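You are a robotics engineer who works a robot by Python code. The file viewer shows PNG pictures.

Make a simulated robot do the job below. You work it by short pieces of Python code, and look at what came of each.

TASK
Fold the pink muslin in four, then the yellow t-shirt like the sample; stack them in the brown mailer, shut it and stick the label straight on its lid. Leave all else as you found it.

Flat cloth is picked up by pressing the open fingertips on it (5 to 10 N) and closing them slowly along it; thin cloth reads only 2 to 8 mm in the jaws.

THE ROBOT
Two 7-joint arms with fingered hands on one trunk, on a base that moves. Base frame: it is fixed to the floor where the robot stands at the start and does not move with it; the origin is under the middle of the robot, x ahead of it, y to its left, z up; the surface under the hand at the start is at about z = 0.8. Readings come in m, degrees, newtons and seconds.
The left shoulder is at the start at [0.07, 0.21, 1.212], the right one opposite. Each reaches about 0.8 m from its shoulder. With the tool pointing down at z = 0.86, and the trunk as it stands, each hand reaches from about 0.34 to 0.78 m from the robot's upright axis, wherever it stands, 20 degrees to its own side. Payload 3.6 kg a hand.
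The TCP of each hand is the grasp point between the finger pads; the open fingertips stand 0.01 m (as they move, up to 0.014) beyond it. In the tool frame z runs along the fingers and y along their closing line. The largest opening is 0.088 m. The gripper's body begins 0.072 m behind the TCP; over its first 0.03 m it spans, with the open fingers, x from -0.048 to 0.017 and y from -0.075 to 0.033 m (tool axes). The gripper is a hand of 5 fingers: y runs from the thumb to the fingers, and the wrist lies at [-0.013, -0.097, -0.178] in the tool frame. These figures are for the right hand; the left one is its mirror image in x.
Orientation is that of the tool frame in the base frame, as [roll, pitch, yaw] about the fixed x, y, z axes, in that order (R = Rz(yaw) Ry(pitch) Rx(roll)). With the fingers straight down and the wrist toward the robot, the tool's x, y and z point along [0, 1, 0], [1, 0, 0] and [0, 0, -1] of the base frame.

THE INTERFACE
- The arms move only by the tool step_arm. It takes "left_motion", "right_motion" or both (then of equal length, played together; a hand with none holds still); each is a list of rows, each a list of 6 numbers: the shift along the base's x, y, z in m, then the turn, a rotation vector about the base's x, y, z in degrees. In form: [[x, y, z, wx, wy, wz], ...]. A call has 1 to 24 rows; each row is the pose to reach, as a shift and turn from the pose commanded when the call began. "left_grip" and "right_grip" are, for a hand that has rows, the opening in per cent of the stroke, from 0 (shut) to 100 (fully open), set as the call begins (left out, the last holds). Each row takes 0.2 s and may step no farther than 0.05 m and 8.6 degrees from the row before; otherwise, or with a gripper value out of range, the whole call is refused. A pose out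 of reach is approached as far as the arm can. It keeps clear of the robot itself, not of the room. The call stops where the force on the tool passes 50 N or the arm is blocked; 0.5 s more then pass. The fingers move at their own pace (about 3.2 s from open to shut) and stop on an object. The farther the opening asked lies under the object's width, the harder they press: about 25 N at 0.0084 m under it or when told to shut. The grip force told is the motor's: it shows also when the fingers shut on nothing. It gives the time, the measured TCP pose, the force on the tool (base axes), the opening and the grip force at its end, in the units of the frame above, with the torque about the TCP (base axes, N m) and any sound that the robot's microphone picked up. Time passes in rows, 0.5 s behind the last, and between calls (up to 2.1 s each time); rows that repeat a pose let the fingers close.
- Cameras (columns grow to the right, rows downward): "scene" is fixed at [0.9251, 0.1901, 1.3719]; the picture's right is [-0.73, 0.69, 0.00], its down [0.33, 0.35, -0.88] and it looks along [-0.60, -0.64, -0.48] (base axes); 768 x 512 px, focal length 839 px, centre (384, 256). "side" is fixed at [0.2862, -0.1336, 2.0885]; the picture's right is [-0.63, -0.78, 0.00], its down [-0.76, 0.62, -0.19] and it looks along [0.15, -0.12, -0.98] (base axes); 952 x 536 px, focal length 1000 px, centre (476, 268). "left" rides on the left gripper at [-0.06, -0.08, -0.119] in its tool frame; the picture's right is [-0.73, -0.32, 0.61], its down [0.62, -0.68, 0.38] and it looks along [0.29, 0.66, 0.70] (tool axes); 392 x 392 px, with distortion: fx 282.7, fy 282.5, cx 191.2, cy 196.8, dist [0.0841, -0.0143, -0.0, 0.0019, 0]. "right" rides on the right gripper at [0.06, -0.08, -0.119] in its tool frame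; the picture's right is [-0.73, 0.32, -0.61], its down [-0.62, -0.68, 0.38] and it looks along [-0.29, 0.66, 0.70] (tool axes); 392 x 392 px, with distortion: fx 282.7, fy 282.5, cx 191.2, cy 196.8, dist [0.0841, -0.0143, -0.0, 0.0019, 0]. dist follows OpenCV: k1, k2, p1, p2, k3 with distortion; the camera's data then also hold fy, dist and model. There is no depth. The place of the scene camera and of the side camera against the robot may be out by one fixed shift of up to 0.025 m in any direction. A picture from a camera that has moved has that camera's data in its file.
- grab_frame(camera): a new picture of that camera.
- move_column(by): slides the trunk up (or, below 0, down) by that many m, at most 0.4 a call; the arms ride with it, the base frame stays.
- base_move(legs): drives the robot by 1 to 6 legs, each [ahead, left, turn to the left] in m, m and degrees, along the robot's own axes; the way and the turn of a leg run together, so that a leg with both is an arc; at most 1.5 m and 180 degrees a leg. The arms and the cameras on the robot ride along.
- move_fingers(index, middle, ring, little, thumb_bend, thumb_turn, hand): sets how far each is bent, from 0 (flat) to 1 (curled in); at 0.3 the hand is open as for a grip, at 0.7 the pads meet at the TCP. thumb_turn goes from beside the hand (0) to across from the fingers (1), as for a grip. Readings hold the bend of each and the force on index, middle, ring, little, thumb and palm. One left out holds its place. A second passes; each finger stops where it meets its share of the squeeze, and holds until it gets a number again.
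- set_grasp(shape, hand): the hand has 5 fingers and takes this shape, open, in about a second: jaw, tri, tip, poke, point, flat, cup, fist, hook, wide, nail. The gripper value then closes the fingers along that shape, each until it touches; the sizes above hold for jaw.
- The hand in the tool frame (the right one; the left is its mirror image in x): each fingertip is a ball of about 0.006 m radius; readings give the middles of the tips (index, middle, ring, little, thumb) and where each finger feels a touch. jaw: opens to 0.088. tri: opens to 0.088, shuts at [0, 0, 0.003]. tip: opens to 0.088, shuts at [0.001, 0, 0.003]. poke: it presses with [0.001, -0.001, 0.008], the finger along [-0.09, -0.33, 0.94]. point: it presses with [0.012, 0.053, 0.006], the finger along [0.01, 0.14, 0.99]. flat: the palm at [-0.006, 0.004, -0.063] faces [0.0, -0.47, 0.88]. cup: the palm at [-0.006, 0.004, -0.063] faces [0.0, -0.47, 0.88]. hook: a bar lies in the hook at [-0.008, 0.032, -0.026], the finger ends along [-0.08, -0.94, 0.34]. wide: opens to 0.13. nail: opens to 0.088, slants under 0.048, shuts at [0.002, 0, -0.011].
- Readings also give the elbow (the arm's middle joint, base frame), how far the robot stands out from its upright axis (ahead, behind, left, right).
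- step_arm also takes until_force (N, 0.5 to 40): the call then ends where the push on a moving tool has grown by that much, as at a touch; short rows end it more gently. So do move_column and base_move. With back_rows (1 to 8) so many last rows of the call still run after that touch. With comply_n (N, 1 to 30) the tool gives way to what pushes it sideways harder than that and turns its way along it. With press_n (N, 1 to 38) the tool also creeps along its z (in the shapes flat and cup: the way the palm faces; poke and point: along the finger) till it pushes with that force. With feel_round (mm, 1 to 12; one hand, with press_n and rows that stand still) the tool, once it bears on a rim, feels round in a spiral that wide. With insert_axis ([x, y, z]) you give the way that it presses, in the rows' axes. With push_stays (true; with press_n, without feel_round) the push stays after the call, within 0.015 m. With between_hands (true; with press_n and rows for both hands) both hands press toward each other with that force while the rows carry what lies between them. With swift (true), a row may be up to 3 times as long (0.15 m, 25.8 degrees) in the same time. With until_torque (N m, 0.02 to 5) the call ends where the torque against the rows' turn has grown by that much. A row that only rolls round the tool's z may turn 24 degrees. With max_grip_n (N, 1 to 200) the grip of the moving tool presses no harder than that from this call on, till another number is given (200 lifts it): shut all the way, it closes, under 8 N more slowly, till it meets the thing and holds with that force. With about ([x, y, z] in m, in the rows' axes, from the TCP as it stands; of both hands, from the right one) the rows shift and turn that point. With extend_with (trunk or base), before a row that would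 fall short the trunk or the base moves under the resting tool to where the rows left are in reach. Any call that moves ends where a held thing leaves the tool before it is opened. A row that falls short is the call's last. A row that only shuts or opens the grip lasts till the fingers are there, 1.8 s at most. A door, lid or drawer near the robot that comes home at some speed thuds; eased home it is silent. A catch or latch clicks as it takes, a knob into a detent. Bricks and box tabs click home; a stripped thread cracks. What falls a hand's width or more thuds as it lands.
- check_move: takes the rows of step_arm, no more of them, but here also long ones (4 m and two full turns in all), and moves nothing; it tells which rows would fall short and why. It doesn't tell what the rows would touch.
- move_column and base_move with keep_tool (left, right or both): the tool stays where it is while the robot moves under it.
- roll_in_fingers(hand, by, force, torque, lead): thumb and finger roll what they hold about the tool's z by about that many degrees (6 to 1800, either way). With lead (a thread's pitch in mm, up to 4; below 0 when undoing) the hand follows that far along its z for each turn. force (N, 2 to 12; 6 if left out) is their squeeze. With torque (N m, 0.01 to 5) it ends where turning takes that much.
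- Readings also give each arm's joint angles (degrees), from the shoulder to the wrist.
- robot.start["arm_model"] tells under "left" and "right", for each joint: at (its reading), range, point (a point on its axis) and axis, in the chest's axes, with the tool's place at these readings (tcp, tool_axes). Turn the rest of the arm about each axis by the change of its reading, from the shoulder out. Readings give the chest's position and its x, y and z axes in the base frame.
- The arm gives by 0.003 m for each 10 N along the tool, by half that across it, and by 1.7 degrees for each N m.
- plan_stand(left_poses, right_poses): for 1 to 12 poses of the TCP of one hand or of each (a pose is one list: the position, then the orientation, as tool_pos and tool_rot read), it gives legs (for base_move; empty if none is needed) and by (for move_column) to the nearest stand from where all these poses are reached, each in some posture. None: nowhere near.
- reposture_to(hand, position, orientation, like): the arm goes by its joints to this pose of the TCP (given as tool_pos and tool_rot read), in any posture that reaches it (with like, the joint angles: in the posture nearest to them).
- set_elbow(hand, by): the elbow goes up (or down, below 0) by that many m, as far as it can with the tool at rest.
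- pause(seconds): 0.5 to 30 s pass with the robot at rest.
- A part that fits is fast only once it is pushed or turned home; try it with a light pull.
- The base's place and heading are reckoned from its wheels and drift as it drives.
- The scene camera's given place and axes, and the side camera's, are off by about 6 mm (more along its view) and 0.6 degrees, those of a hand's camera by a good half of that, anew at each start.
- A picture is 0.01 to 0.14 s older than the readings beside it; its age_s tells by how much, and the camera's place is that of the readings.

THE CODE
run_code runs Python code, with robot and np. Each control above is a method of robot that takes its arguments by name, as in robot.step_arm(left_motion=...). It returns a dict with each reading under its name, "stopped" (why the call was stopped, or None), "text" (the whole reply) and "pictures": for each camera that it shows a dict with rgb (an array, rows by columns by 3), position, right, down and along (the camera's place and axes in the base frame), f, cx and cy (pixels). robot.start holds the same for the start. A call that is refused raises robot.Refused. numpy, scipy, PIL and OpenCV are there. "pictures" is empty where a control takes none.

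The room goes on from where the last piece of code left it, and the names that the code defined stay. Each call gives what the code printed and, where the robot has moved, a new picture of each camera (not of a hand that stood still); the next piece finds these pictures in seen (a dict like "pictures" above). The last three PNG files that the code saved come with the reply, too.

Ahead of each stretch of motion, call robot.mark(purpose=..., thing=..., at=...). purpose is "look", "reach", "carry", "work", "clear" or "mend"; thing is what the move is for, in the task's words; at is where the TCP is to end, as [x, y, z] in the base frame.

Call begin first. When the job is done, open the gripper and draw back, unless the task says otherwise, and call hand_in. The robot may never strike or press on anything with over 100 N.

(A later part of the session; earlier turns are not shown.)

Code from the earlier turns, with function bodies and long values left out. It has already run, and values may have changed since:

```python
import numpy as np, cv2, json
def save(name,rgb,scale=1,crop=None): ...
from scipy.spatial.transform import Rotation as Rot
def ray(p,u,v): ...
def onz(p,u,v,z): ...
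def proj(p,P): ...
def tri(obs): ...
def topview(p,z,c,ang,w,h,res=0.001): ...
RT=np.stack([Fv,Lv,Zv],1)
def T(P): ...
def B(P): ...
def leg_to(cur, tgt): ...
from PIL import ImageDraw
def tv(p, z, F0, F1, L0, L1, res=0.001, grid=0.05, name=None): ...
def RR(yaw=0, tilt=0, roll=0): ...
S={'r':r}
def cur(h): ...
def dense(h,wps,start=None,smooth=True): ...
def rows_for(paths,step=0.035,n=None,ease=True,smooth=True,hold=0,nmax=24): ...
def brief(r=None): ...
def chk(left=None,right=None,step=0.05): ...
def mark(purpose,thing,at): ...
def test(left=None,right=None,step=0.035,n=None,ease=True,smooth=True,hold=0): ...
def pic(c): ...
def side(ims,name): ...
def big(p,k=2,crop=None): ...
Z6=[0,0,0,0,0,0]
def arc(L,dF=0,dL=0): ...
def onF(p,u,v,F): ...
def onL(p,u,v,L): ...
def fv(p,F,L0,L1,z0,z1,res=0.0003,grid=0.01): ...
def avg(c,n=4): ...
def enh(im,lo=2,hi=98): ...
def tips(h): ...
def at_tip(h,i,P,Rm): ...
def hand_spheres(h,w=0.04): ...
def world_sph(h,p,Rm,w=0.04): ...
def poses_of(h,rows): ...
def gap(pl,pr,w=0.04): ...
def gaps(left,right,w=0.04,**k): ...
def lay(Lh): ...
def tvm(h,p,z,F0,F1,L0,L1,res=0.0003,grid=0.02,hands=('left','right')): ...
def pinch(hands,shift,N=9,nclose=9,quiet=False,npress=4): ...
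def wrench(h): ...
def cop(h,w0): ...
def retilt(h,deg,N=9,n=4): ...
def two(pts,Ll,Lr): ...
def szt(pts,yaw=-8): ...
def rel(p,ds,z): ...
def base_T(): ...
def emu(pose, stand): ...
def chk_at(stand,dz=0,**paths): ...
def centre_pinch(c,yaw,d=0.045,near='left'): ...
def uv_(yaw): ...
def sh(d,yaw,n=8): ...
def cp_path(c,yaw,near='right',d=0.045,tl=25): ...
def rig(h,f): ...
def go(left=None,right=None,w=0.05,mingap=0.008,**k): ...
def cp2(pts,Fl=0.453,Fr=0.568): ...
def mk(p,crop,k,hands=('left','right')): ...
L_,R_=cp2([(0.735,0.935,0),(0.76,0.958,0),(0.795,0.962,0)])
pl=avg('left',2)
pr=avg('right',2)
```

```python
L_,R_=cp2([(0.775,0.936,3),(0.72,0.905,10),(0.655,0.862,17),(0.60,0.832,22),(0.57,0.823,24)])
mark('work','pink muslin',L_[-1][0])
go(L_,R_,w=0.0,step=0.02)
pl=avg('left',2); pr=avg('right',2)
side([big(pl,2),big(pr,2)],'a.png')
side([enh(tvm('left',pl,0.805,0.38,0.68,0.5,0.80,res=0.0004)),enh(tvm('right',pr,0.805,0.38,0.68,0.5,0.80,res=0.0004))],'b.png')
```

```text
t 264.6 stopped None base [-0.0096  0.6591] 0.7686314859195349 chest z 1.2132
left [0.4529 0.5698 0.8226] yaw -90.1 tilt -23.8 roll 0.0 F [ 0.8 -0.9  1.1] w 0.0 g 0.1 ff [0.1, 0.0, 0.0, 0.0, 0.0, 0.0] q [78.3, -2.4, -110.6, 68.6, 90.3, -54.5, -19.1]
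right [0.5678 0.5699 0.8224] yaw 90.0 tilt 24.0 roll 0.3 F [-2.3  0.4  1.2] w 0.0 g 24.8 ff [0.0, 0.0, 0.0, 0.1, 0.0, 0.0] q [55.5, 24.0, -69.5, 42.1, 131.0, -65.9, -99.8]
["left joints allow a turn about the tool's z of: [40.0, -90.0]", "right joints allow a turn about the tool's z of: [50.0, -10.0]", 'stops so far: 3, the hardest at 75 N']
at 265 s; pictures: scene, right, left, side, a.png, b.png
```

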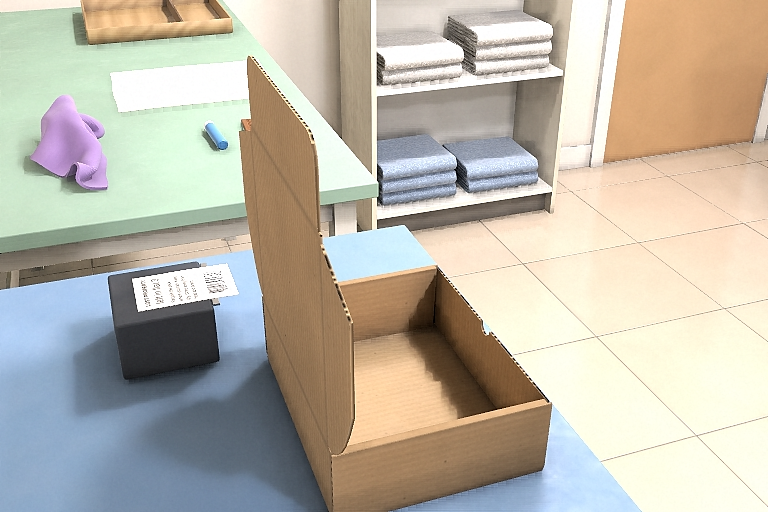

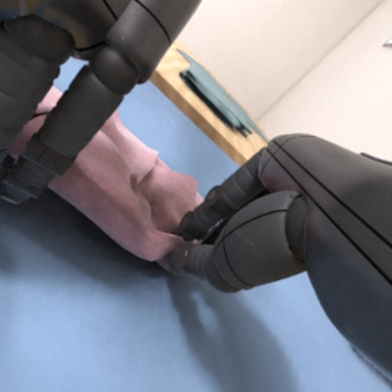

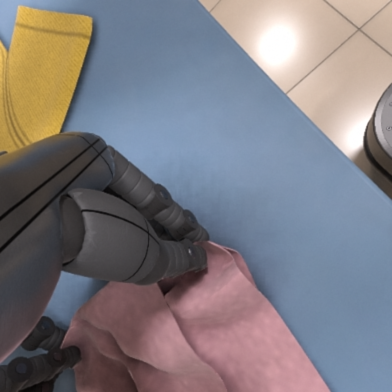

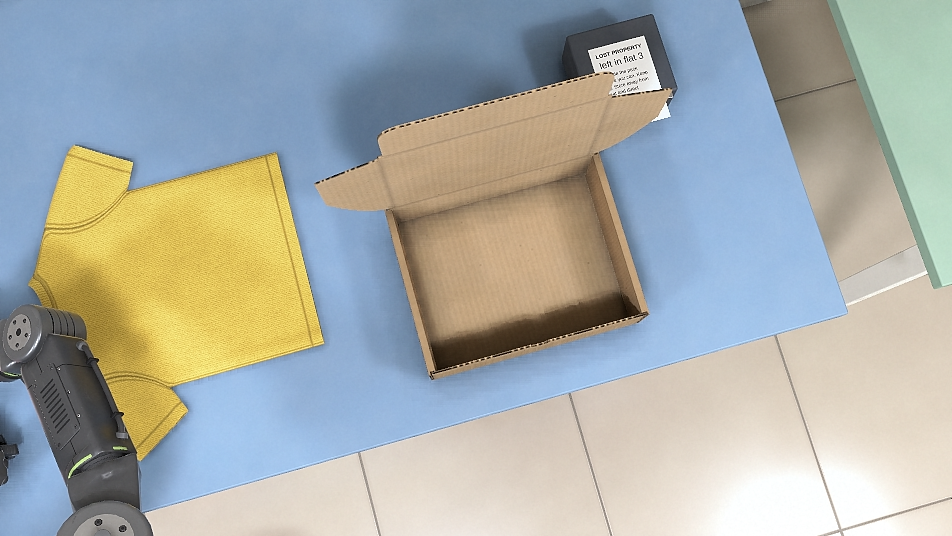

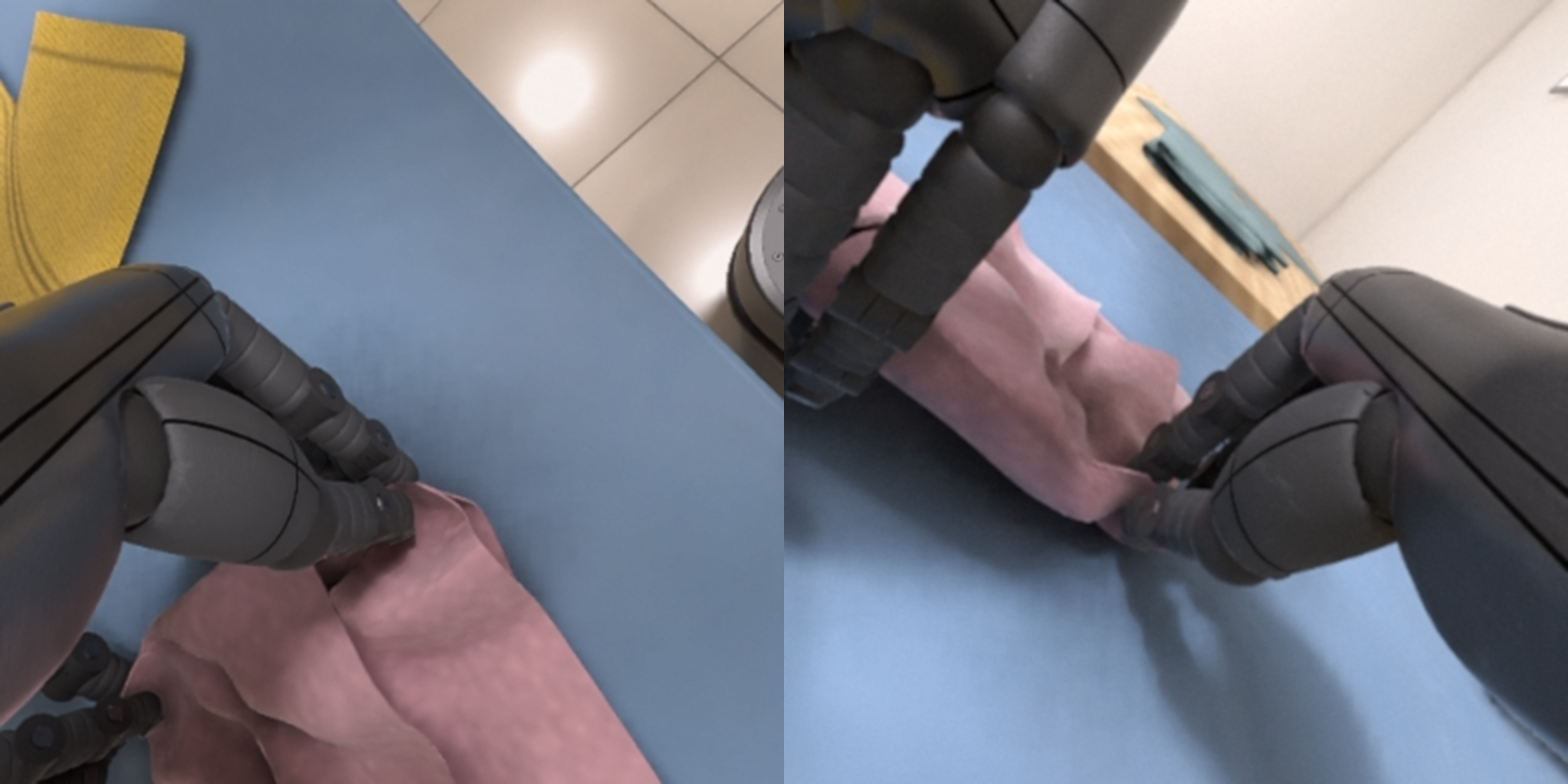

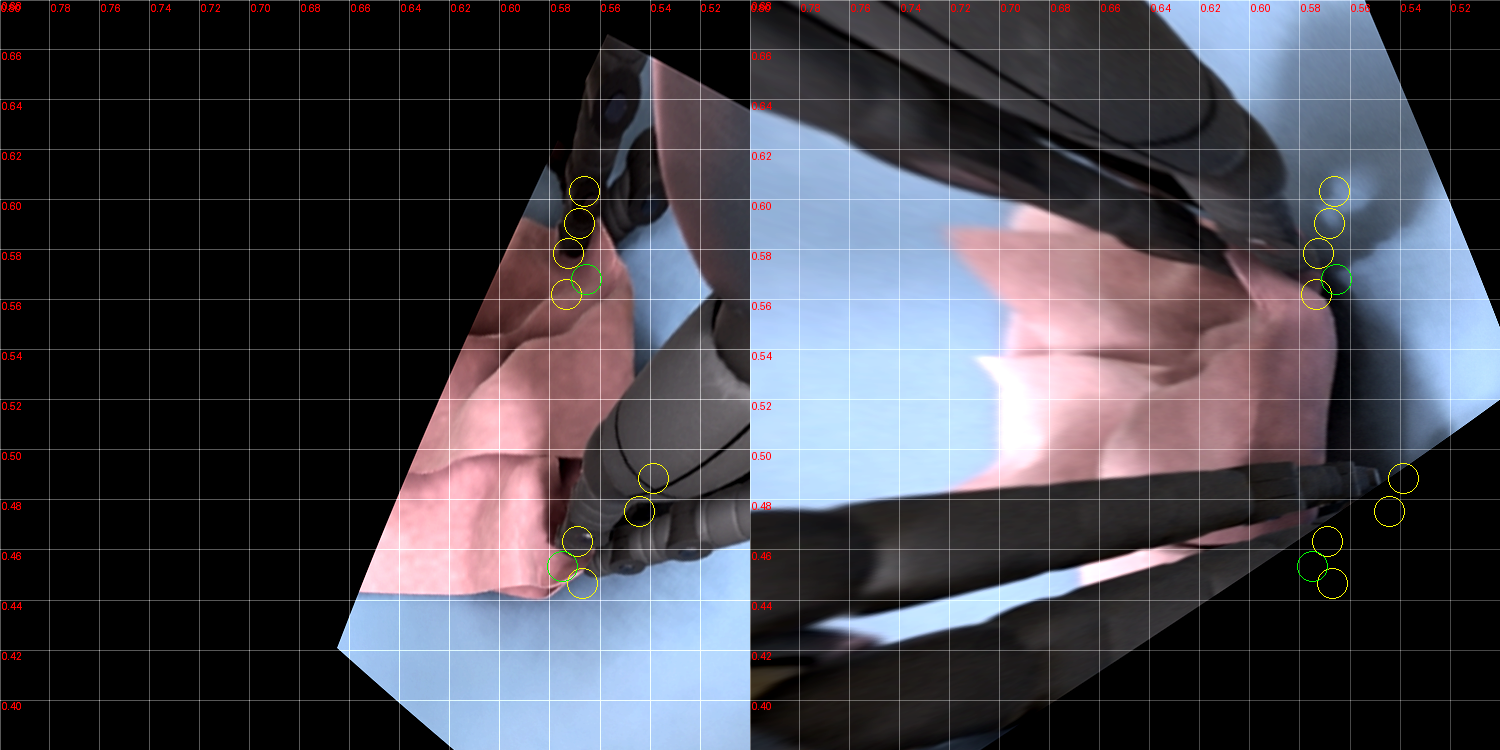

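```python
L_,R_=cp2([(0.566,0.823,21),(0.548,0.826,16),(0.545,0.86,8),(0.57,0.91,0)])
rows,ok,t=test(L_,R_,n=9); print(ok,t,min(gaps(L_,R_,w=0.04,n=9)))
for k in rows: rows[k]=[Z6]*2+rows[k]
mark('clear','pink muslin',L_[-1][0])
S['r']=robot.step_arm(**rows,left_grip=42,right_grip=35); brief()
pl=avg('left',3); pr=avg('right',3)
side([big(pl,2),big(pr,2)],'a.png')
side([enh(tvm('left',pl,0.805,0.38,0.68,0.5,0.80,res=0.0004)),enh(tvm('right',pr,0.805,0.38,0.68,0.5,0.80,res=0.0004))],'b.png')
```

```text
True ['every row is in reach'] 0.049
t 268.0 stopped None base [-0.0096  0.6591] 0.7686314859195349 chest z 1.2143
left [0.4531 0.5705 0.9101] yaw -89.7 tilt -0.2 roll -0.1 F [-0.7 -0.7  0.4] w 0.0368 g 0.1 ff [0.0, 0.0, 0.1, 0.0, 0.0, 0.0] q [79.1, 16.1, -98.4, 89.0, 93.1, -43.6, -22.7]
right [0.5675 0.5711 0.9105] yaw 89.9 tilt 0.4 roll 0.0 F [-0.5 -0.6  0.1] w 0.0317 g 0.1 ff [0.0, 0.0, 0.0, 0.1, 0.1, 0.0] q [75.1, 31.6, -87.8, 68.7, 113.5, -59.4, -63.6]
["left joints allow a turn about the tool's z of: [60.0, -140.0]", "right joints allow a turn about the tool's z of: [70.0, -30.0]", 'stops so far: 3, the hardest at 75 N']
at 268 s; pictures: scene, right, left, side, a.png, b.png
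```

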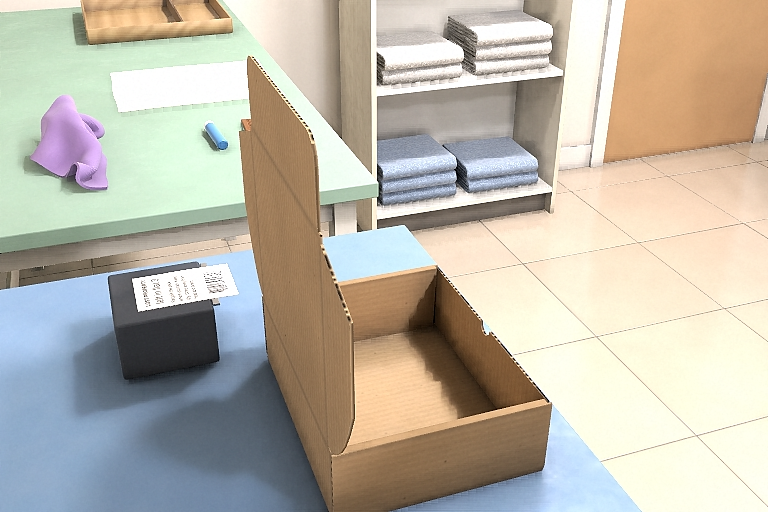

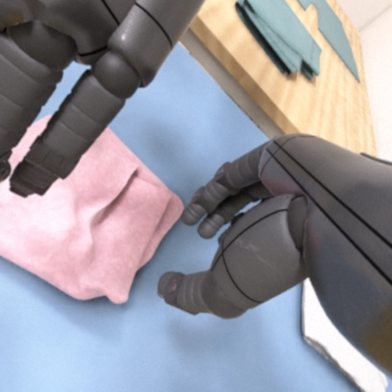

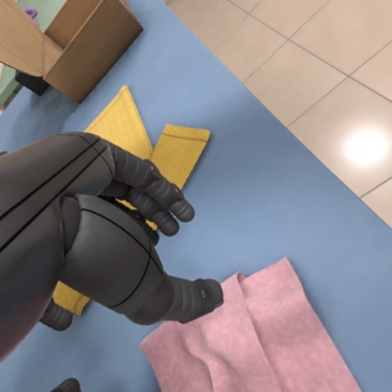

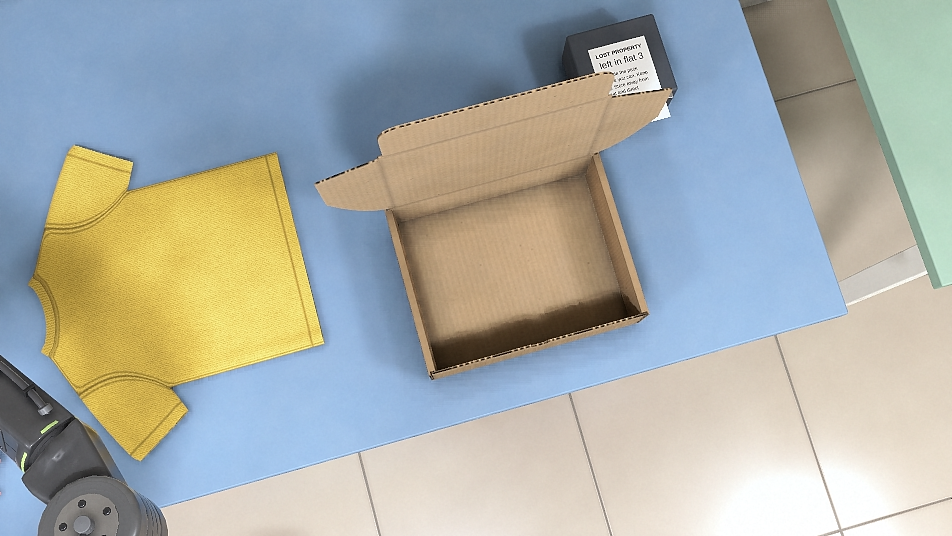

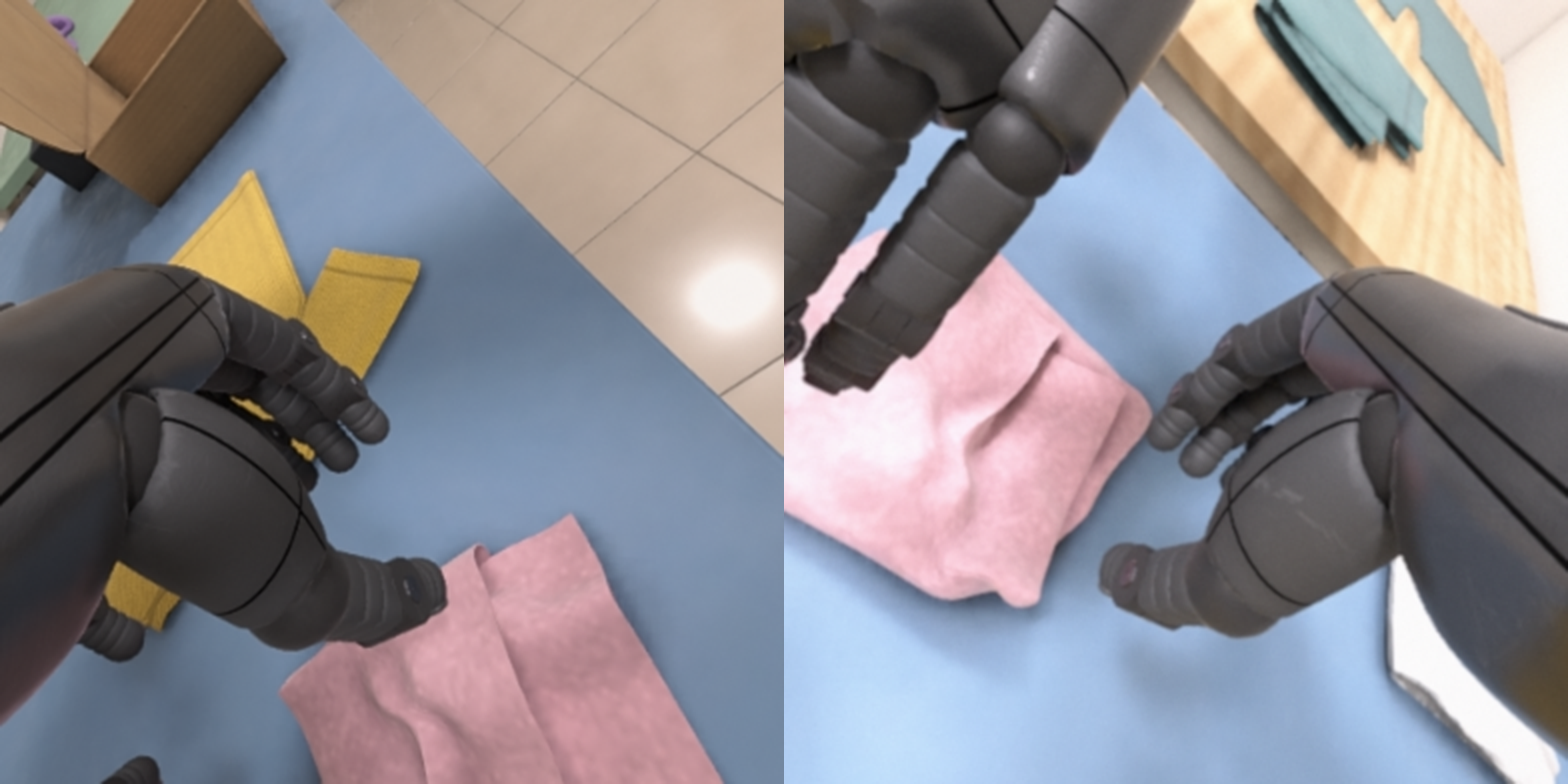

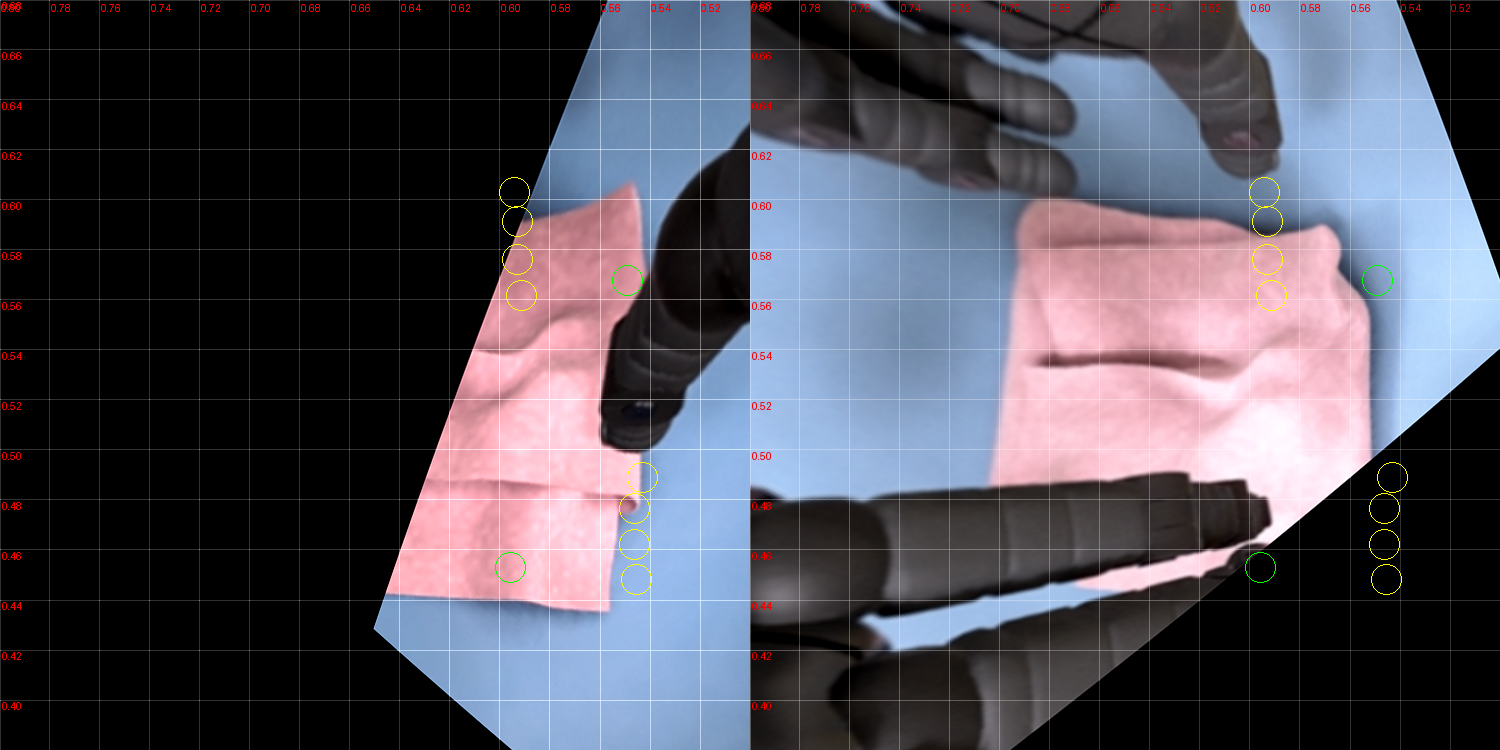

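```python
sdn=avg('side',4); scn=avg('scene',4)
def gridim(p,crop,k,step=10):
    im=big(p,k,crop); d=ImageDraw.Draw(im,'RGBA')
    for x in range((crop[0]//step+1)*step,crop[2],step):
        X=(x+0.5-crop[0])*k; d.line([(X,0),(X,im.height)],fill=(255,255,255,90 if x%(5*step)==0 else 35))
        if x%(2*step)==0: d.text((X+1,1),str(x),fill=(255,0,0,255))
    for y in range((crop[1]//step+1)*step,crop[3],step):
        Y=(y+0.5-crop[1])*k; d.line([(0,Y),(im.width,Y)],fill=(255,255,255,90 if y%(5*step)==0 else 35))
        if y%(2*step)==0: d.text((1,Y+1),str(y),fill=(255,0,0,255))
    return im
gridim(sdn,(300,0,700,400),3.2).save('d.png'); gridim(scn,(90,40,570,512),2.8).save('e.png')
```

```text
at 268 s; pictures: d.png, e.png
```

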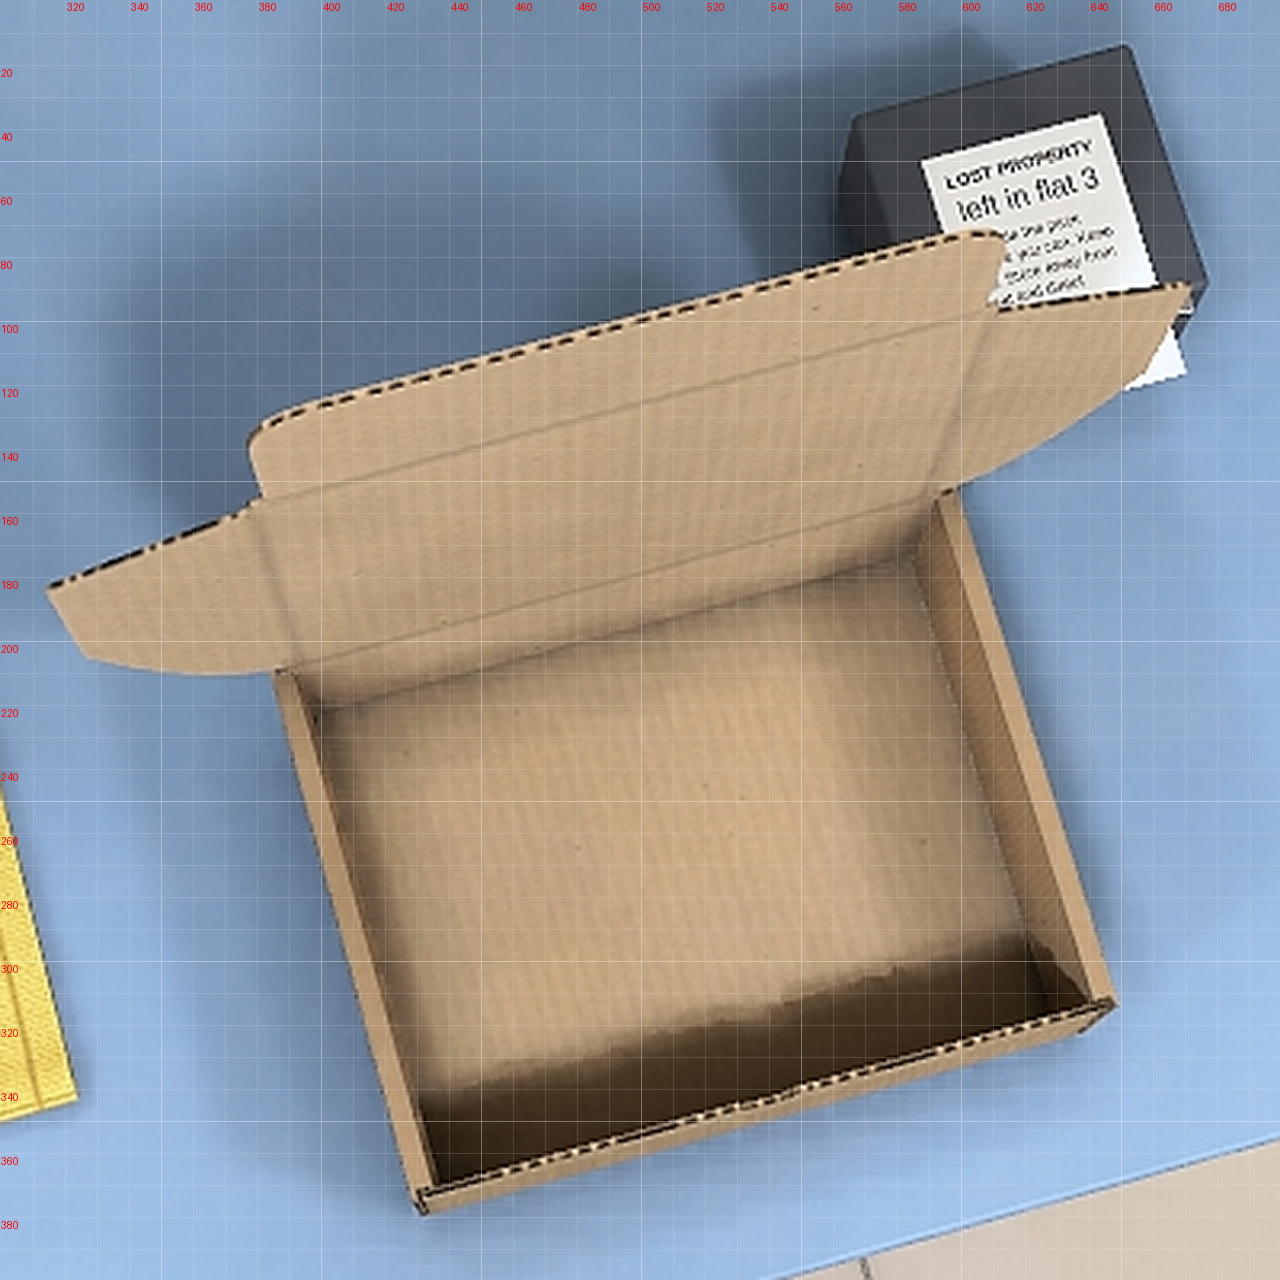

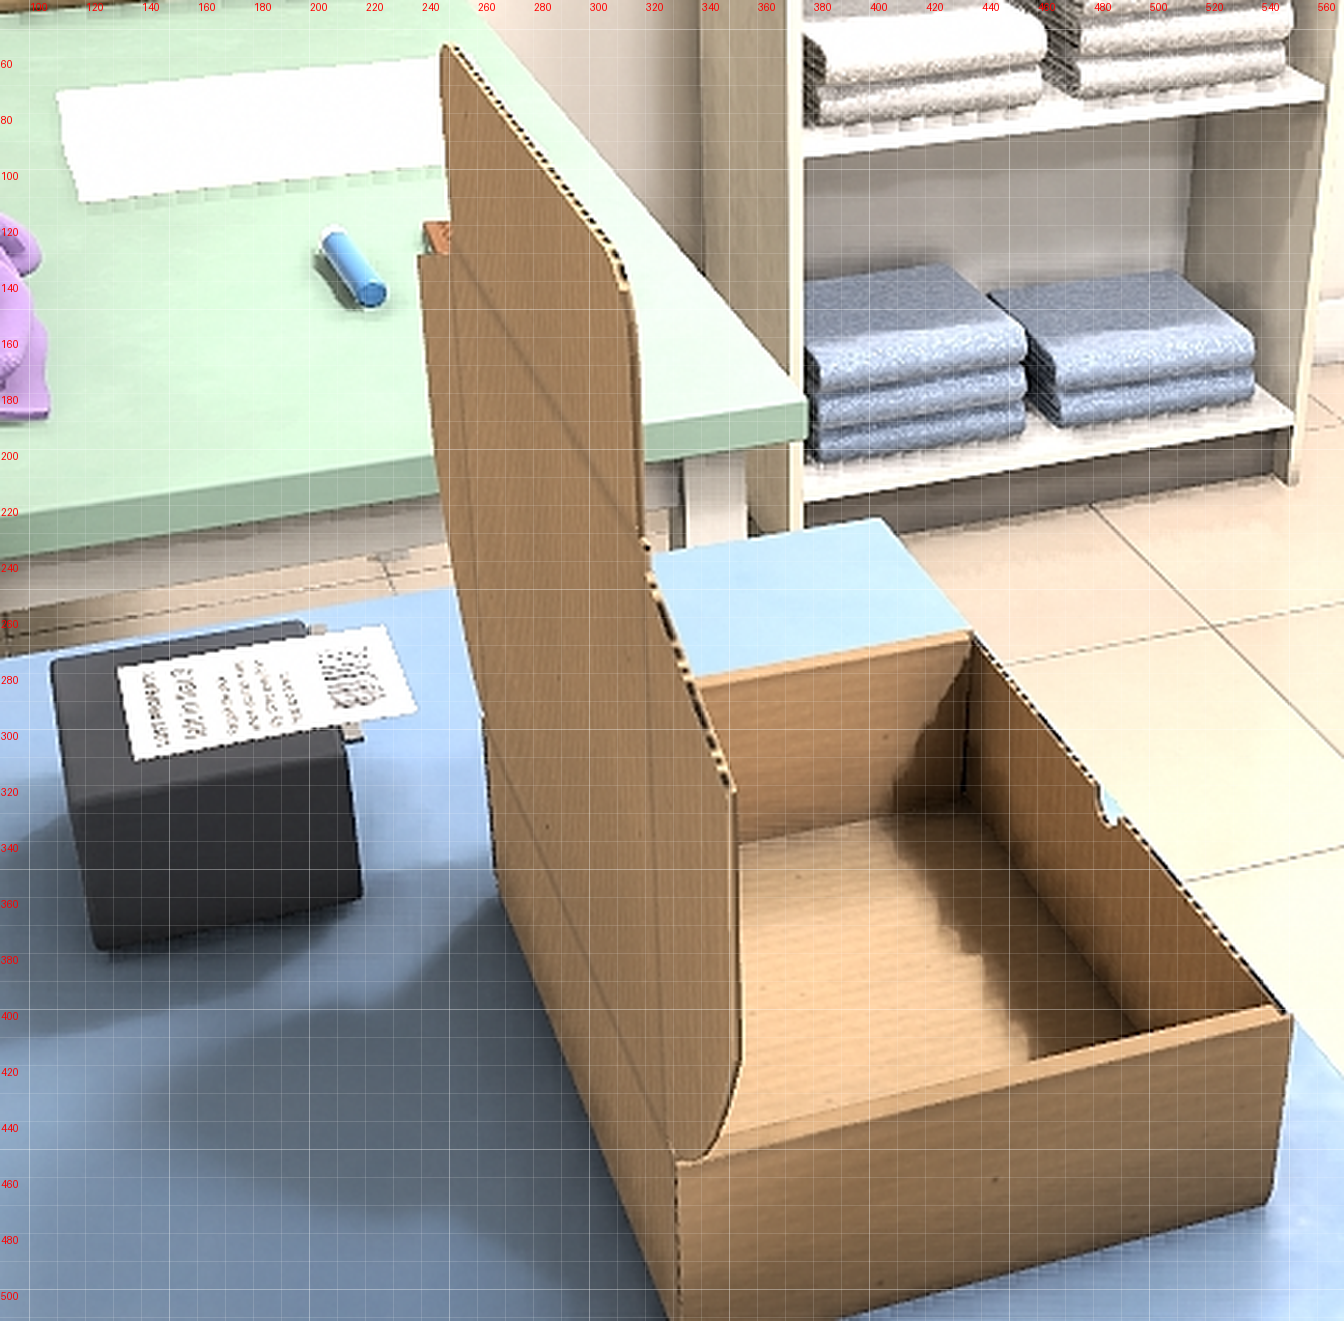

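```python
def s2(X,Y): return (300+X/3.2-0.5,Y/3.2-0.5)
def c2(X,Y): return (90+X/2.8-0.5,40+Y/2.8-0.5)
pts={'Lwing top out':((47,588),(735,792)),'Lwing top in':((247,510),(648,572)),'Lwing low out':((87,658),(741,1065)),'crease left':((255,500),(643,540)),
'Rwing top out':((1190,287),(418,256)),'back left top':((273,672),(678,1163)),'front left top':((417,1193),(1293,1017)),'front right top':((1115,1000),(972,633)),
'label far left':((921,161),(135,760)),'label far right':((1102,114),(117,668)),'label near right':((1186,373),(383,626)),'flap top left':((300,412),(610,250)),'flap top right':((970,231),(455,47)),
'front left bottom':((423,1215),(1268,1203)),'crease right':((997,310),(452,254)),'floor back right':((915,558),None),'floor front right':(None,(965,797))}
BOX={}
for k,(a,b) in pts.items():
    if a and b:
        X,e=tri([(sdn,*s2(*a)),(scn,*c2(*b))]); BOX[k]=T(X); print(k,np.round(T(X),4),np.round(e,4))
print('label near left',T(onz(scn,*c2(417,711),BOX['label near right'][2])))
AM=robot.start['arm_model']
def fk_chain(h,q):
    m=AM[h]; R=np.eye(3); t=np.zeros(3); P=[]; Ax=[]
    for i in range(7):
        p=R@np.array(m['point'][i])+t; a=R@np.array(m['axis'][i]); a=a/np.linalg.norm(a); P.append(p); Ax.append(a)
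        Ri=Rot.from_rotvec(a*np.radians(q[i]-m['at'][i])).as_matrix(); R=Ri@R; t=Ri@(t-p)+p
    return np.array(P),np.array(Ax),R@np.array(m['tcp'])+t,R@np.array(m['tool_axes']).T
r=S['r']; C=np.array(r['chest axes']).T; c=np.array(r['chest position'])
for h in ('left','right'):
    P,Ax,tc,Rt=fk_chain(h,r[h+'_joint angles']); print(h,T(C@tc+c),cur(h)[0],np.round(Rot.from_matrix((RT.T@C@Rt)@cur(h)[1].T).magnitude()*57.3,2)); print(np.round([T(C@p+c) for p in P],3),T(r[h+'_elbow']))
print(AM['right']['range'])
```

```text
Lwing top out [0.635  0.081  1.0606] [0.0049 0.0049]
Lwing top in [0.6351 0.0095 1.0858] [0.0047 0.0047]
Lwing low out [0.6339 0.0804 0.975 ] [0.004 0.004]
crease left [0.6352 0.006  1.0936] [0.0047 0.0047]
Rwing top out [ 0.6329 -0.3171  1.0611] [0.0046 0.0046]
back left top [0.6344 0.0191 0.8898] [0.0033 0.0033]
front left top [0.4258 0.019  0.8884] [0.004 0.004]
front right top [ 0.4239 -0.2543  0.8884] [0.0049 0.0049]
label far left [ 0.7672 -0.2834  0.8823] [0.0058 0.0058]
label far right [ 0.767  -0.3591  0.8826] [0.0055 0.0055]
label near right [ 0.6552 -0.3586  0.8814] [0.005 0.005]
flap top left [ 0.6347 -0.0152  1.1664] [0.0044 0.0044]
flap top right [ 0.6326 -0.2255  1.1662] [0.0072 0.0072]
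front left bottom [0.4256 0.0198 0.8083] [0.0024 0.0024]
crease right [ 0.6337 -0.2454  1.0868] [0.0054 0.0054]
label near left [ 0.6514 -0.2788  0.8814]
left [0.4507 0.5715 0.9112] [0.4531 0.5705 0.9101] 0.14
[[0.063 0.805 1.214]
 [0.062 0.873 1.214]
 [0.148 0.899 1.197]
 [0.358 0.934 1.152]
 [0.41  0.855 1.128]
 [0.463 0.668 1.089]
 [0.463 0.635 1.045]] [0.3553 0.9324 1.153 ]
right [0.5656 0.5722 0.9118] [0.5675 0.5711 0.9105] 0.15
[[0.066 0.52  1.214]
 [0.067 0.452 1.215]
 [0.143 0.405 1.194]
 [0.336 0.319 1.144]
 [0.425 0.353 1.123]
 [0.578 0.474 1.089]
 [0.578 0.508 1.045]] [0.334  0.3186 1.145 ]
[[-66.0, 170.0], [-23.0, 147.0], [-147.0, 147.0], [2.0, 144.0], [-164.0, 164.0], [-81.0, 81.0], [-172.0, 172.0]]
at 268 s; pictures: none, as the robot has not moved
```

```python
def ik_track(h,poses,stand,q0,cz=1.213,nsub=12):
    Rz=Rot.from_euler('z',stand[2],degrees=True).as_matrix(); c=np.array([stand[0],stand[1],cz])+Rz@[0.0065,0,0]
    q=np.array(q0,float); rg=np.array(AM[h]['range']); out=[]
    for p,R in poses:
        pt=Rz.T@(np.array(p)-c); Rt=Rz.T@R
        for it in range(200):
            P,Ax,tc,Rc=fk_chain(h,q); e=np.r_[pt-tc,0.3*Rot.from_matrix(Rt@Rc.T).as_rotvec()]
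            if np.linalg.norm(e)<2e-4: break
            J=np.vstack([np.cross(Ax,tc-P).T,0.3*Ax.T]); e*=min(1,0.03/np.linalg.norm(e))
            q=np.clip(q+np.degrees(J.T@np.linalg.solve(J@J.T+1e-4*np.eye(6),e)),rg[:,0]+2,rg[:,1]-2)
        out.append((q.copy(),(Rz@P.T).T+c,np.linalg.norm(pt-tc)))
    return out
def lid_pts(dL=0):
    F=0.635; G=[]
    for L in np.arange(-0.317,0.082,0.008):
        side_=max(L-0.008,-0.245-L,0); zt=1.166 if side_==0 else 1.088-0.37*side_; zb=0.80 if side_<0.012 else 0.89+0.085*(side_/0.072)**1.6
        G+=[(F,L+dL,z) for z in np.arange(zb,zt+0.004,0.008)]
    for f in np.arange(0.424,0.635,0.008): G+=[(f,L+dL,z) for L in (0.019,0.007,-0.243,-0.255) for z in np.arange(0.808,0.89,0.008)]
    for L in np.arange(-0.255,0.02,0.008): G+=[(0.426,L+dL,z) for z in np.arange(0.808,0.89,0.008)]
    return np.array(G)
from scipy.spatial import cKDTree
def clear_of(h,pose,P,tree,w=0.04):
    s,rad=world_sph(h,np.array(pose[0]),pose[1],w); a=(tree.query(s)[0]-rad).min()
    fa=np.linspace(P[3],P[5],8); b=(tree.query(fa)[0]-np.linspace(0.06,0.048,8)).min()
    return round(a,3),round(b,3)
tree=cKDTree(lid_pts(-0.011))
def near_path(yl=0,yr=-10,tl=-25):
    return dict(left=[([0.478,0.358,0.90],RR(yl,0)),([0.478,0.358,0.81],RR(yl,0)),([0.56,0.358,0.88],RR(yl,tl/2)),([0.632,0.358,0.822],RR(yl,tl)),([0.69,0.358,0.822],RR(yl,tl/2))],
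                right=[([0.534,0.138,0.90],RR(yr,0)),([0.534,0.138,0.81],RR(yr,0)),([0.56,0.138,0.84],RR(yr,tl/2)),([0.583,0.138,0.82],RR(yr,tl)),([0.65,0.138,0.82],RR(yr,tl/2))])
def far_path(yl=-15,yr=-15,tl=30):
    return dict(left=[([0.80,0.358,0.88],RR(yl,0)),([0.808,0.358,0.81],RR(yl,0)),([0.72,0.358,0.88],RR(yl,tl/2)),([0.654,0.358,0.822],RR(yl,tl)),([0.60,0.358,0.822],RR(yl,tl/2))],
                right=[([0.753,0.138,0.88],RR(yr,0)),([0.753,0.138,0.81],RR(yr,0)),([0.73,0.138,0.84],RR(yr,tl/2)),([0.703,0.138,0.82],RR(yr,tl)),([0.64,0.138,0.82],RR(yr,tl/2))])
qref={'left':[84.3,25.1,-119.1,70.8,59.0,-33.1,60.4],'right':[87.6,22.0,-123.5,85.8,45.6,-55.1,102.2]}
for stand in ((0.04,0.30,0),(0.08,0.30,0),(0.12,0.30,0),(0.08,0.38,-8),(0.12,0.38,-8)):
  for nm,P in (('near',near_path()),('far',far_path())):
    o=ik_track('right',P['right'],stand,qref['right']); ol=ik_track('left',P['left'],stand,qref['left'])
    print(stand,nm,'R err',np.round([x[2] for x in o],3),'L err',np.round([x[2] for x in ol],3),'elbows',[int(x[0][3]) for x in o],[int(x[0][3]) for x in ol],[clear_of('right',p,x[1],tree) for p,x in zip(P['right'],o)])
```

```text
(0.04, 0.3, 0) near R err [0. 0. 0. 0. 0.] L err [0. 0. 0. 0. 0.] elbows [119, 108, 99, 80, 71] [124, 113, 97, 54, 45] [(np.float64(0.078), np.float64(0.166)), (np.float64(0.079), np.float64(0.114)), (np.float64(0.072), np.float64(0.102)), (np.float64(0.034), np.float64(0.044)), (np.float64(0.023), np.float64(0.035))]
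(0.04, 0.3, 0) far R err [0. 0. 0. 0. 0.] L err [0.083 0.116 0.    0.    0.   ] elbows [49, 32, 65, 73, 89] [15, 22, 71, 84, 96] [(np.float64(0.031), np.float64(0.023)), (np.float64(0.031), np.float64(0.027)), (np.float64(0.04), np.float64(0.054)), (np.float64(0.076), np.float64(0.098)), (np.float64(0.066), np.float64(0.115))]
(0.08, 0.3, 0) near R err [0. 0. 0. 0. 0.] L err [0. 0. 0. 0. 0.] elbows [127, 116, 109, 91, 84] [131, 120, 107, 70, 64] [(np.float64(0.078), np.float64(0.163)), (np.float64(0.079), np.float64(0.113)), (np.float64(0.072), np.float64(0.101)), (np.float64(0.034), np.float64(0.044)), (np.float64(0.023), np.float64(0.031))]
(0.08, 0.3, 0) far R err [0. 0. 0. 0. 0.] L err [0.    0.064 0.    0.    0.   ] elbows [67, 56, 79, 84, 99] [34, 11, 83, 93, 104] [(np.float64(0.031), np.float64(0.017)), (np.float64(0.031), np.float64(0.012)), (np.float64(0.04), np.float64(0.047)), (np.float64(0.076), np.float64(0.09)), (np.float64(0.066), np.float64(0.108))]
(0.12, 0.3, 0) near R err [0. 0. 0. 0. 0.] L err [0. 0. 0. 0. 0.] elbows [135, 123, 117, 101, 94] [137, 125, 115, 83, 77] [(np.float64(0.078), np.float64(0.149)), (np.float64(0.079), np.float64(0.112)), (np.float64(0.072), np.float64(0.096)), (np.float64(0.034), np.float64(0.04)), (np.float64(0.023), np.float64(0.025))]
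(0.12, 0.3, 0) far R err [0. 0. 0. 0. 0.] L err [0. 0. 0. 0. 0.] elbows [81, 72, 90, 93, 107] [58, 40, 94, 101, 112] [(np.float64(0.031), np.float64(0.009)), (np.float64(0.031), np.float64(-0.001)), (np.float64(0.04), np.float64(0.037)), (np.float64(0.076), np.float64(0.079)), (np.float64(0.066), np.float64(0.099))]
(0.08, 0.38, -8) near R err [0. 0. 0. 0. 0.] L err [0. 0. 0. 0. 0.] elbows [122, 111, 102, 83, 75] [127, 116, 105, 71, 65] [(np.float64(0.078), np.float64(0.166)), (np.float64(0.079), np.float64(0.116)), (np.float64(0.072), np.float64(0.102)), (np.float64(0.034), np.float64(0.044)), (np.float64(0.023), np.float64(0.035))]
(0.08, 0.38, -8) far R err [0. 0. 0. 0. 0.] L err [0.    0.014 0.    0.    0.   ] elbows [56, 42, 71, 78, 93] [41, 19, 85, 93, 104] [(np.float64(0.031), np.float64(0.026)), (np.float64(0.031), np.float64(0.029)), (np.float64(0.04), np.float64(0.057)), (np.float64(0.076), np.float64(0.101)), (np.float64(0.066), np.float64(0.117))]
(0.12, 0.38, -8) near R err [0. 0. 0. 0. 0.] L err [0. 0. 0. 0. 0.] elbows [130, 118, 111, 94, 87] [132, 120, 113, 83, 78] [(np.float64(0.078), np.float64(0.166)), (np.float64(0.079), np.float64(0.114)), (np.float64(0.072), np.float64(0.102)), (np.float64(0.034), np.float64(0.044)), (np.float64(0.023), np.float64(0.034))]
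(0.12, 0.38, -8) far R err [0. 0. 0. 0. 0.] L err [0. 0. 0. 0. 0.] elbows [72, 62, 83, 88, 102] [61, 45, 95, 101, 110] [(np.float64(0.031), np.float64(0.021)), (np.float64(0.031), np.float64(0.017)), (np.float64(0.04), np.float64(0.051)), (np.float64(0.076), np.float64(0.096)), (np.float64(0.066), np.float64(0.113))]
at 268 s; pictures: none, as the robot has not moved
```

```python
stand=np.array([0.04,0.31,0.0]); b=base_T()
def pre(pose): return emu(pose,stand)
L_=[([0.445,0.66,0.915],RR(-50,0)),pre(([0.474,0.358,0.885],RR(0,0)))]
R_=[([0.53,0.52,0.915],RR(45,0)),pre(([0.53,0.138,0.885],RR(-8,0)))]
print(test(L_,R_,0.04)[1:],min(gaps(L_,R_,w=0.04,step=0.04)))
mark('reach','yellow t-shirt',[0.474,0.358,0.885])
go(L_,R_,w=0.04,step=0.04,left_grip=40,right_grip=28)
pl=avg('left',3); pr=avg('right',3); PM=(pl,pr)
side([big(pl,2),big(pr,2)],'a.png')
side([enh(tv(pl,0.806,0.40,0.66,0.5,0.76,0.0004,grid=0.02)),enh(tv(pr,0.806,0.40,0.66,0.5,0.76,0.0004,grid=0.02))],'b.png')
```

```text
(True, ['every row is in reach']) 0.041
t 272.1 stopped None base [-0.0096  0.6591] 0.7686314859195349 chest z 1.2135
left [0.4237 0.7131 0.8855] yaw 0.6 tilt 0.0 roll 0.3 F [-0.5 -0.6  1.1] w 0.0355 g 0.0 ff [0.0, 0.0, 0.0, 0.0, 0.0, 0.1] q [82.1, 28.8, -112.7, 122.9, 31.8, -81.2, 107.6]
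right [0.4833 0.4933 0.8856] yaw -6.9 tilt -0.3 roll -0.1 F [-1.3 -0.9  0.8] w 0.0234 g 0.0 ff [0.1, 0.0, 0.0, 0.0, 0.0, 0.0] q [70.6, 50.9, -96.6, 119.0, 30.4, -73.4, 88.6]
["left joints allow a turn about the tool's z of: [70.0, -90.0]", "right joints allow a turn about the tool's z of: [110.0, -60.0]", 'stops so far: 3, the hardest at 75 N']
at 272 s; pictures: scene, right, left, side, a.png, b.png
```

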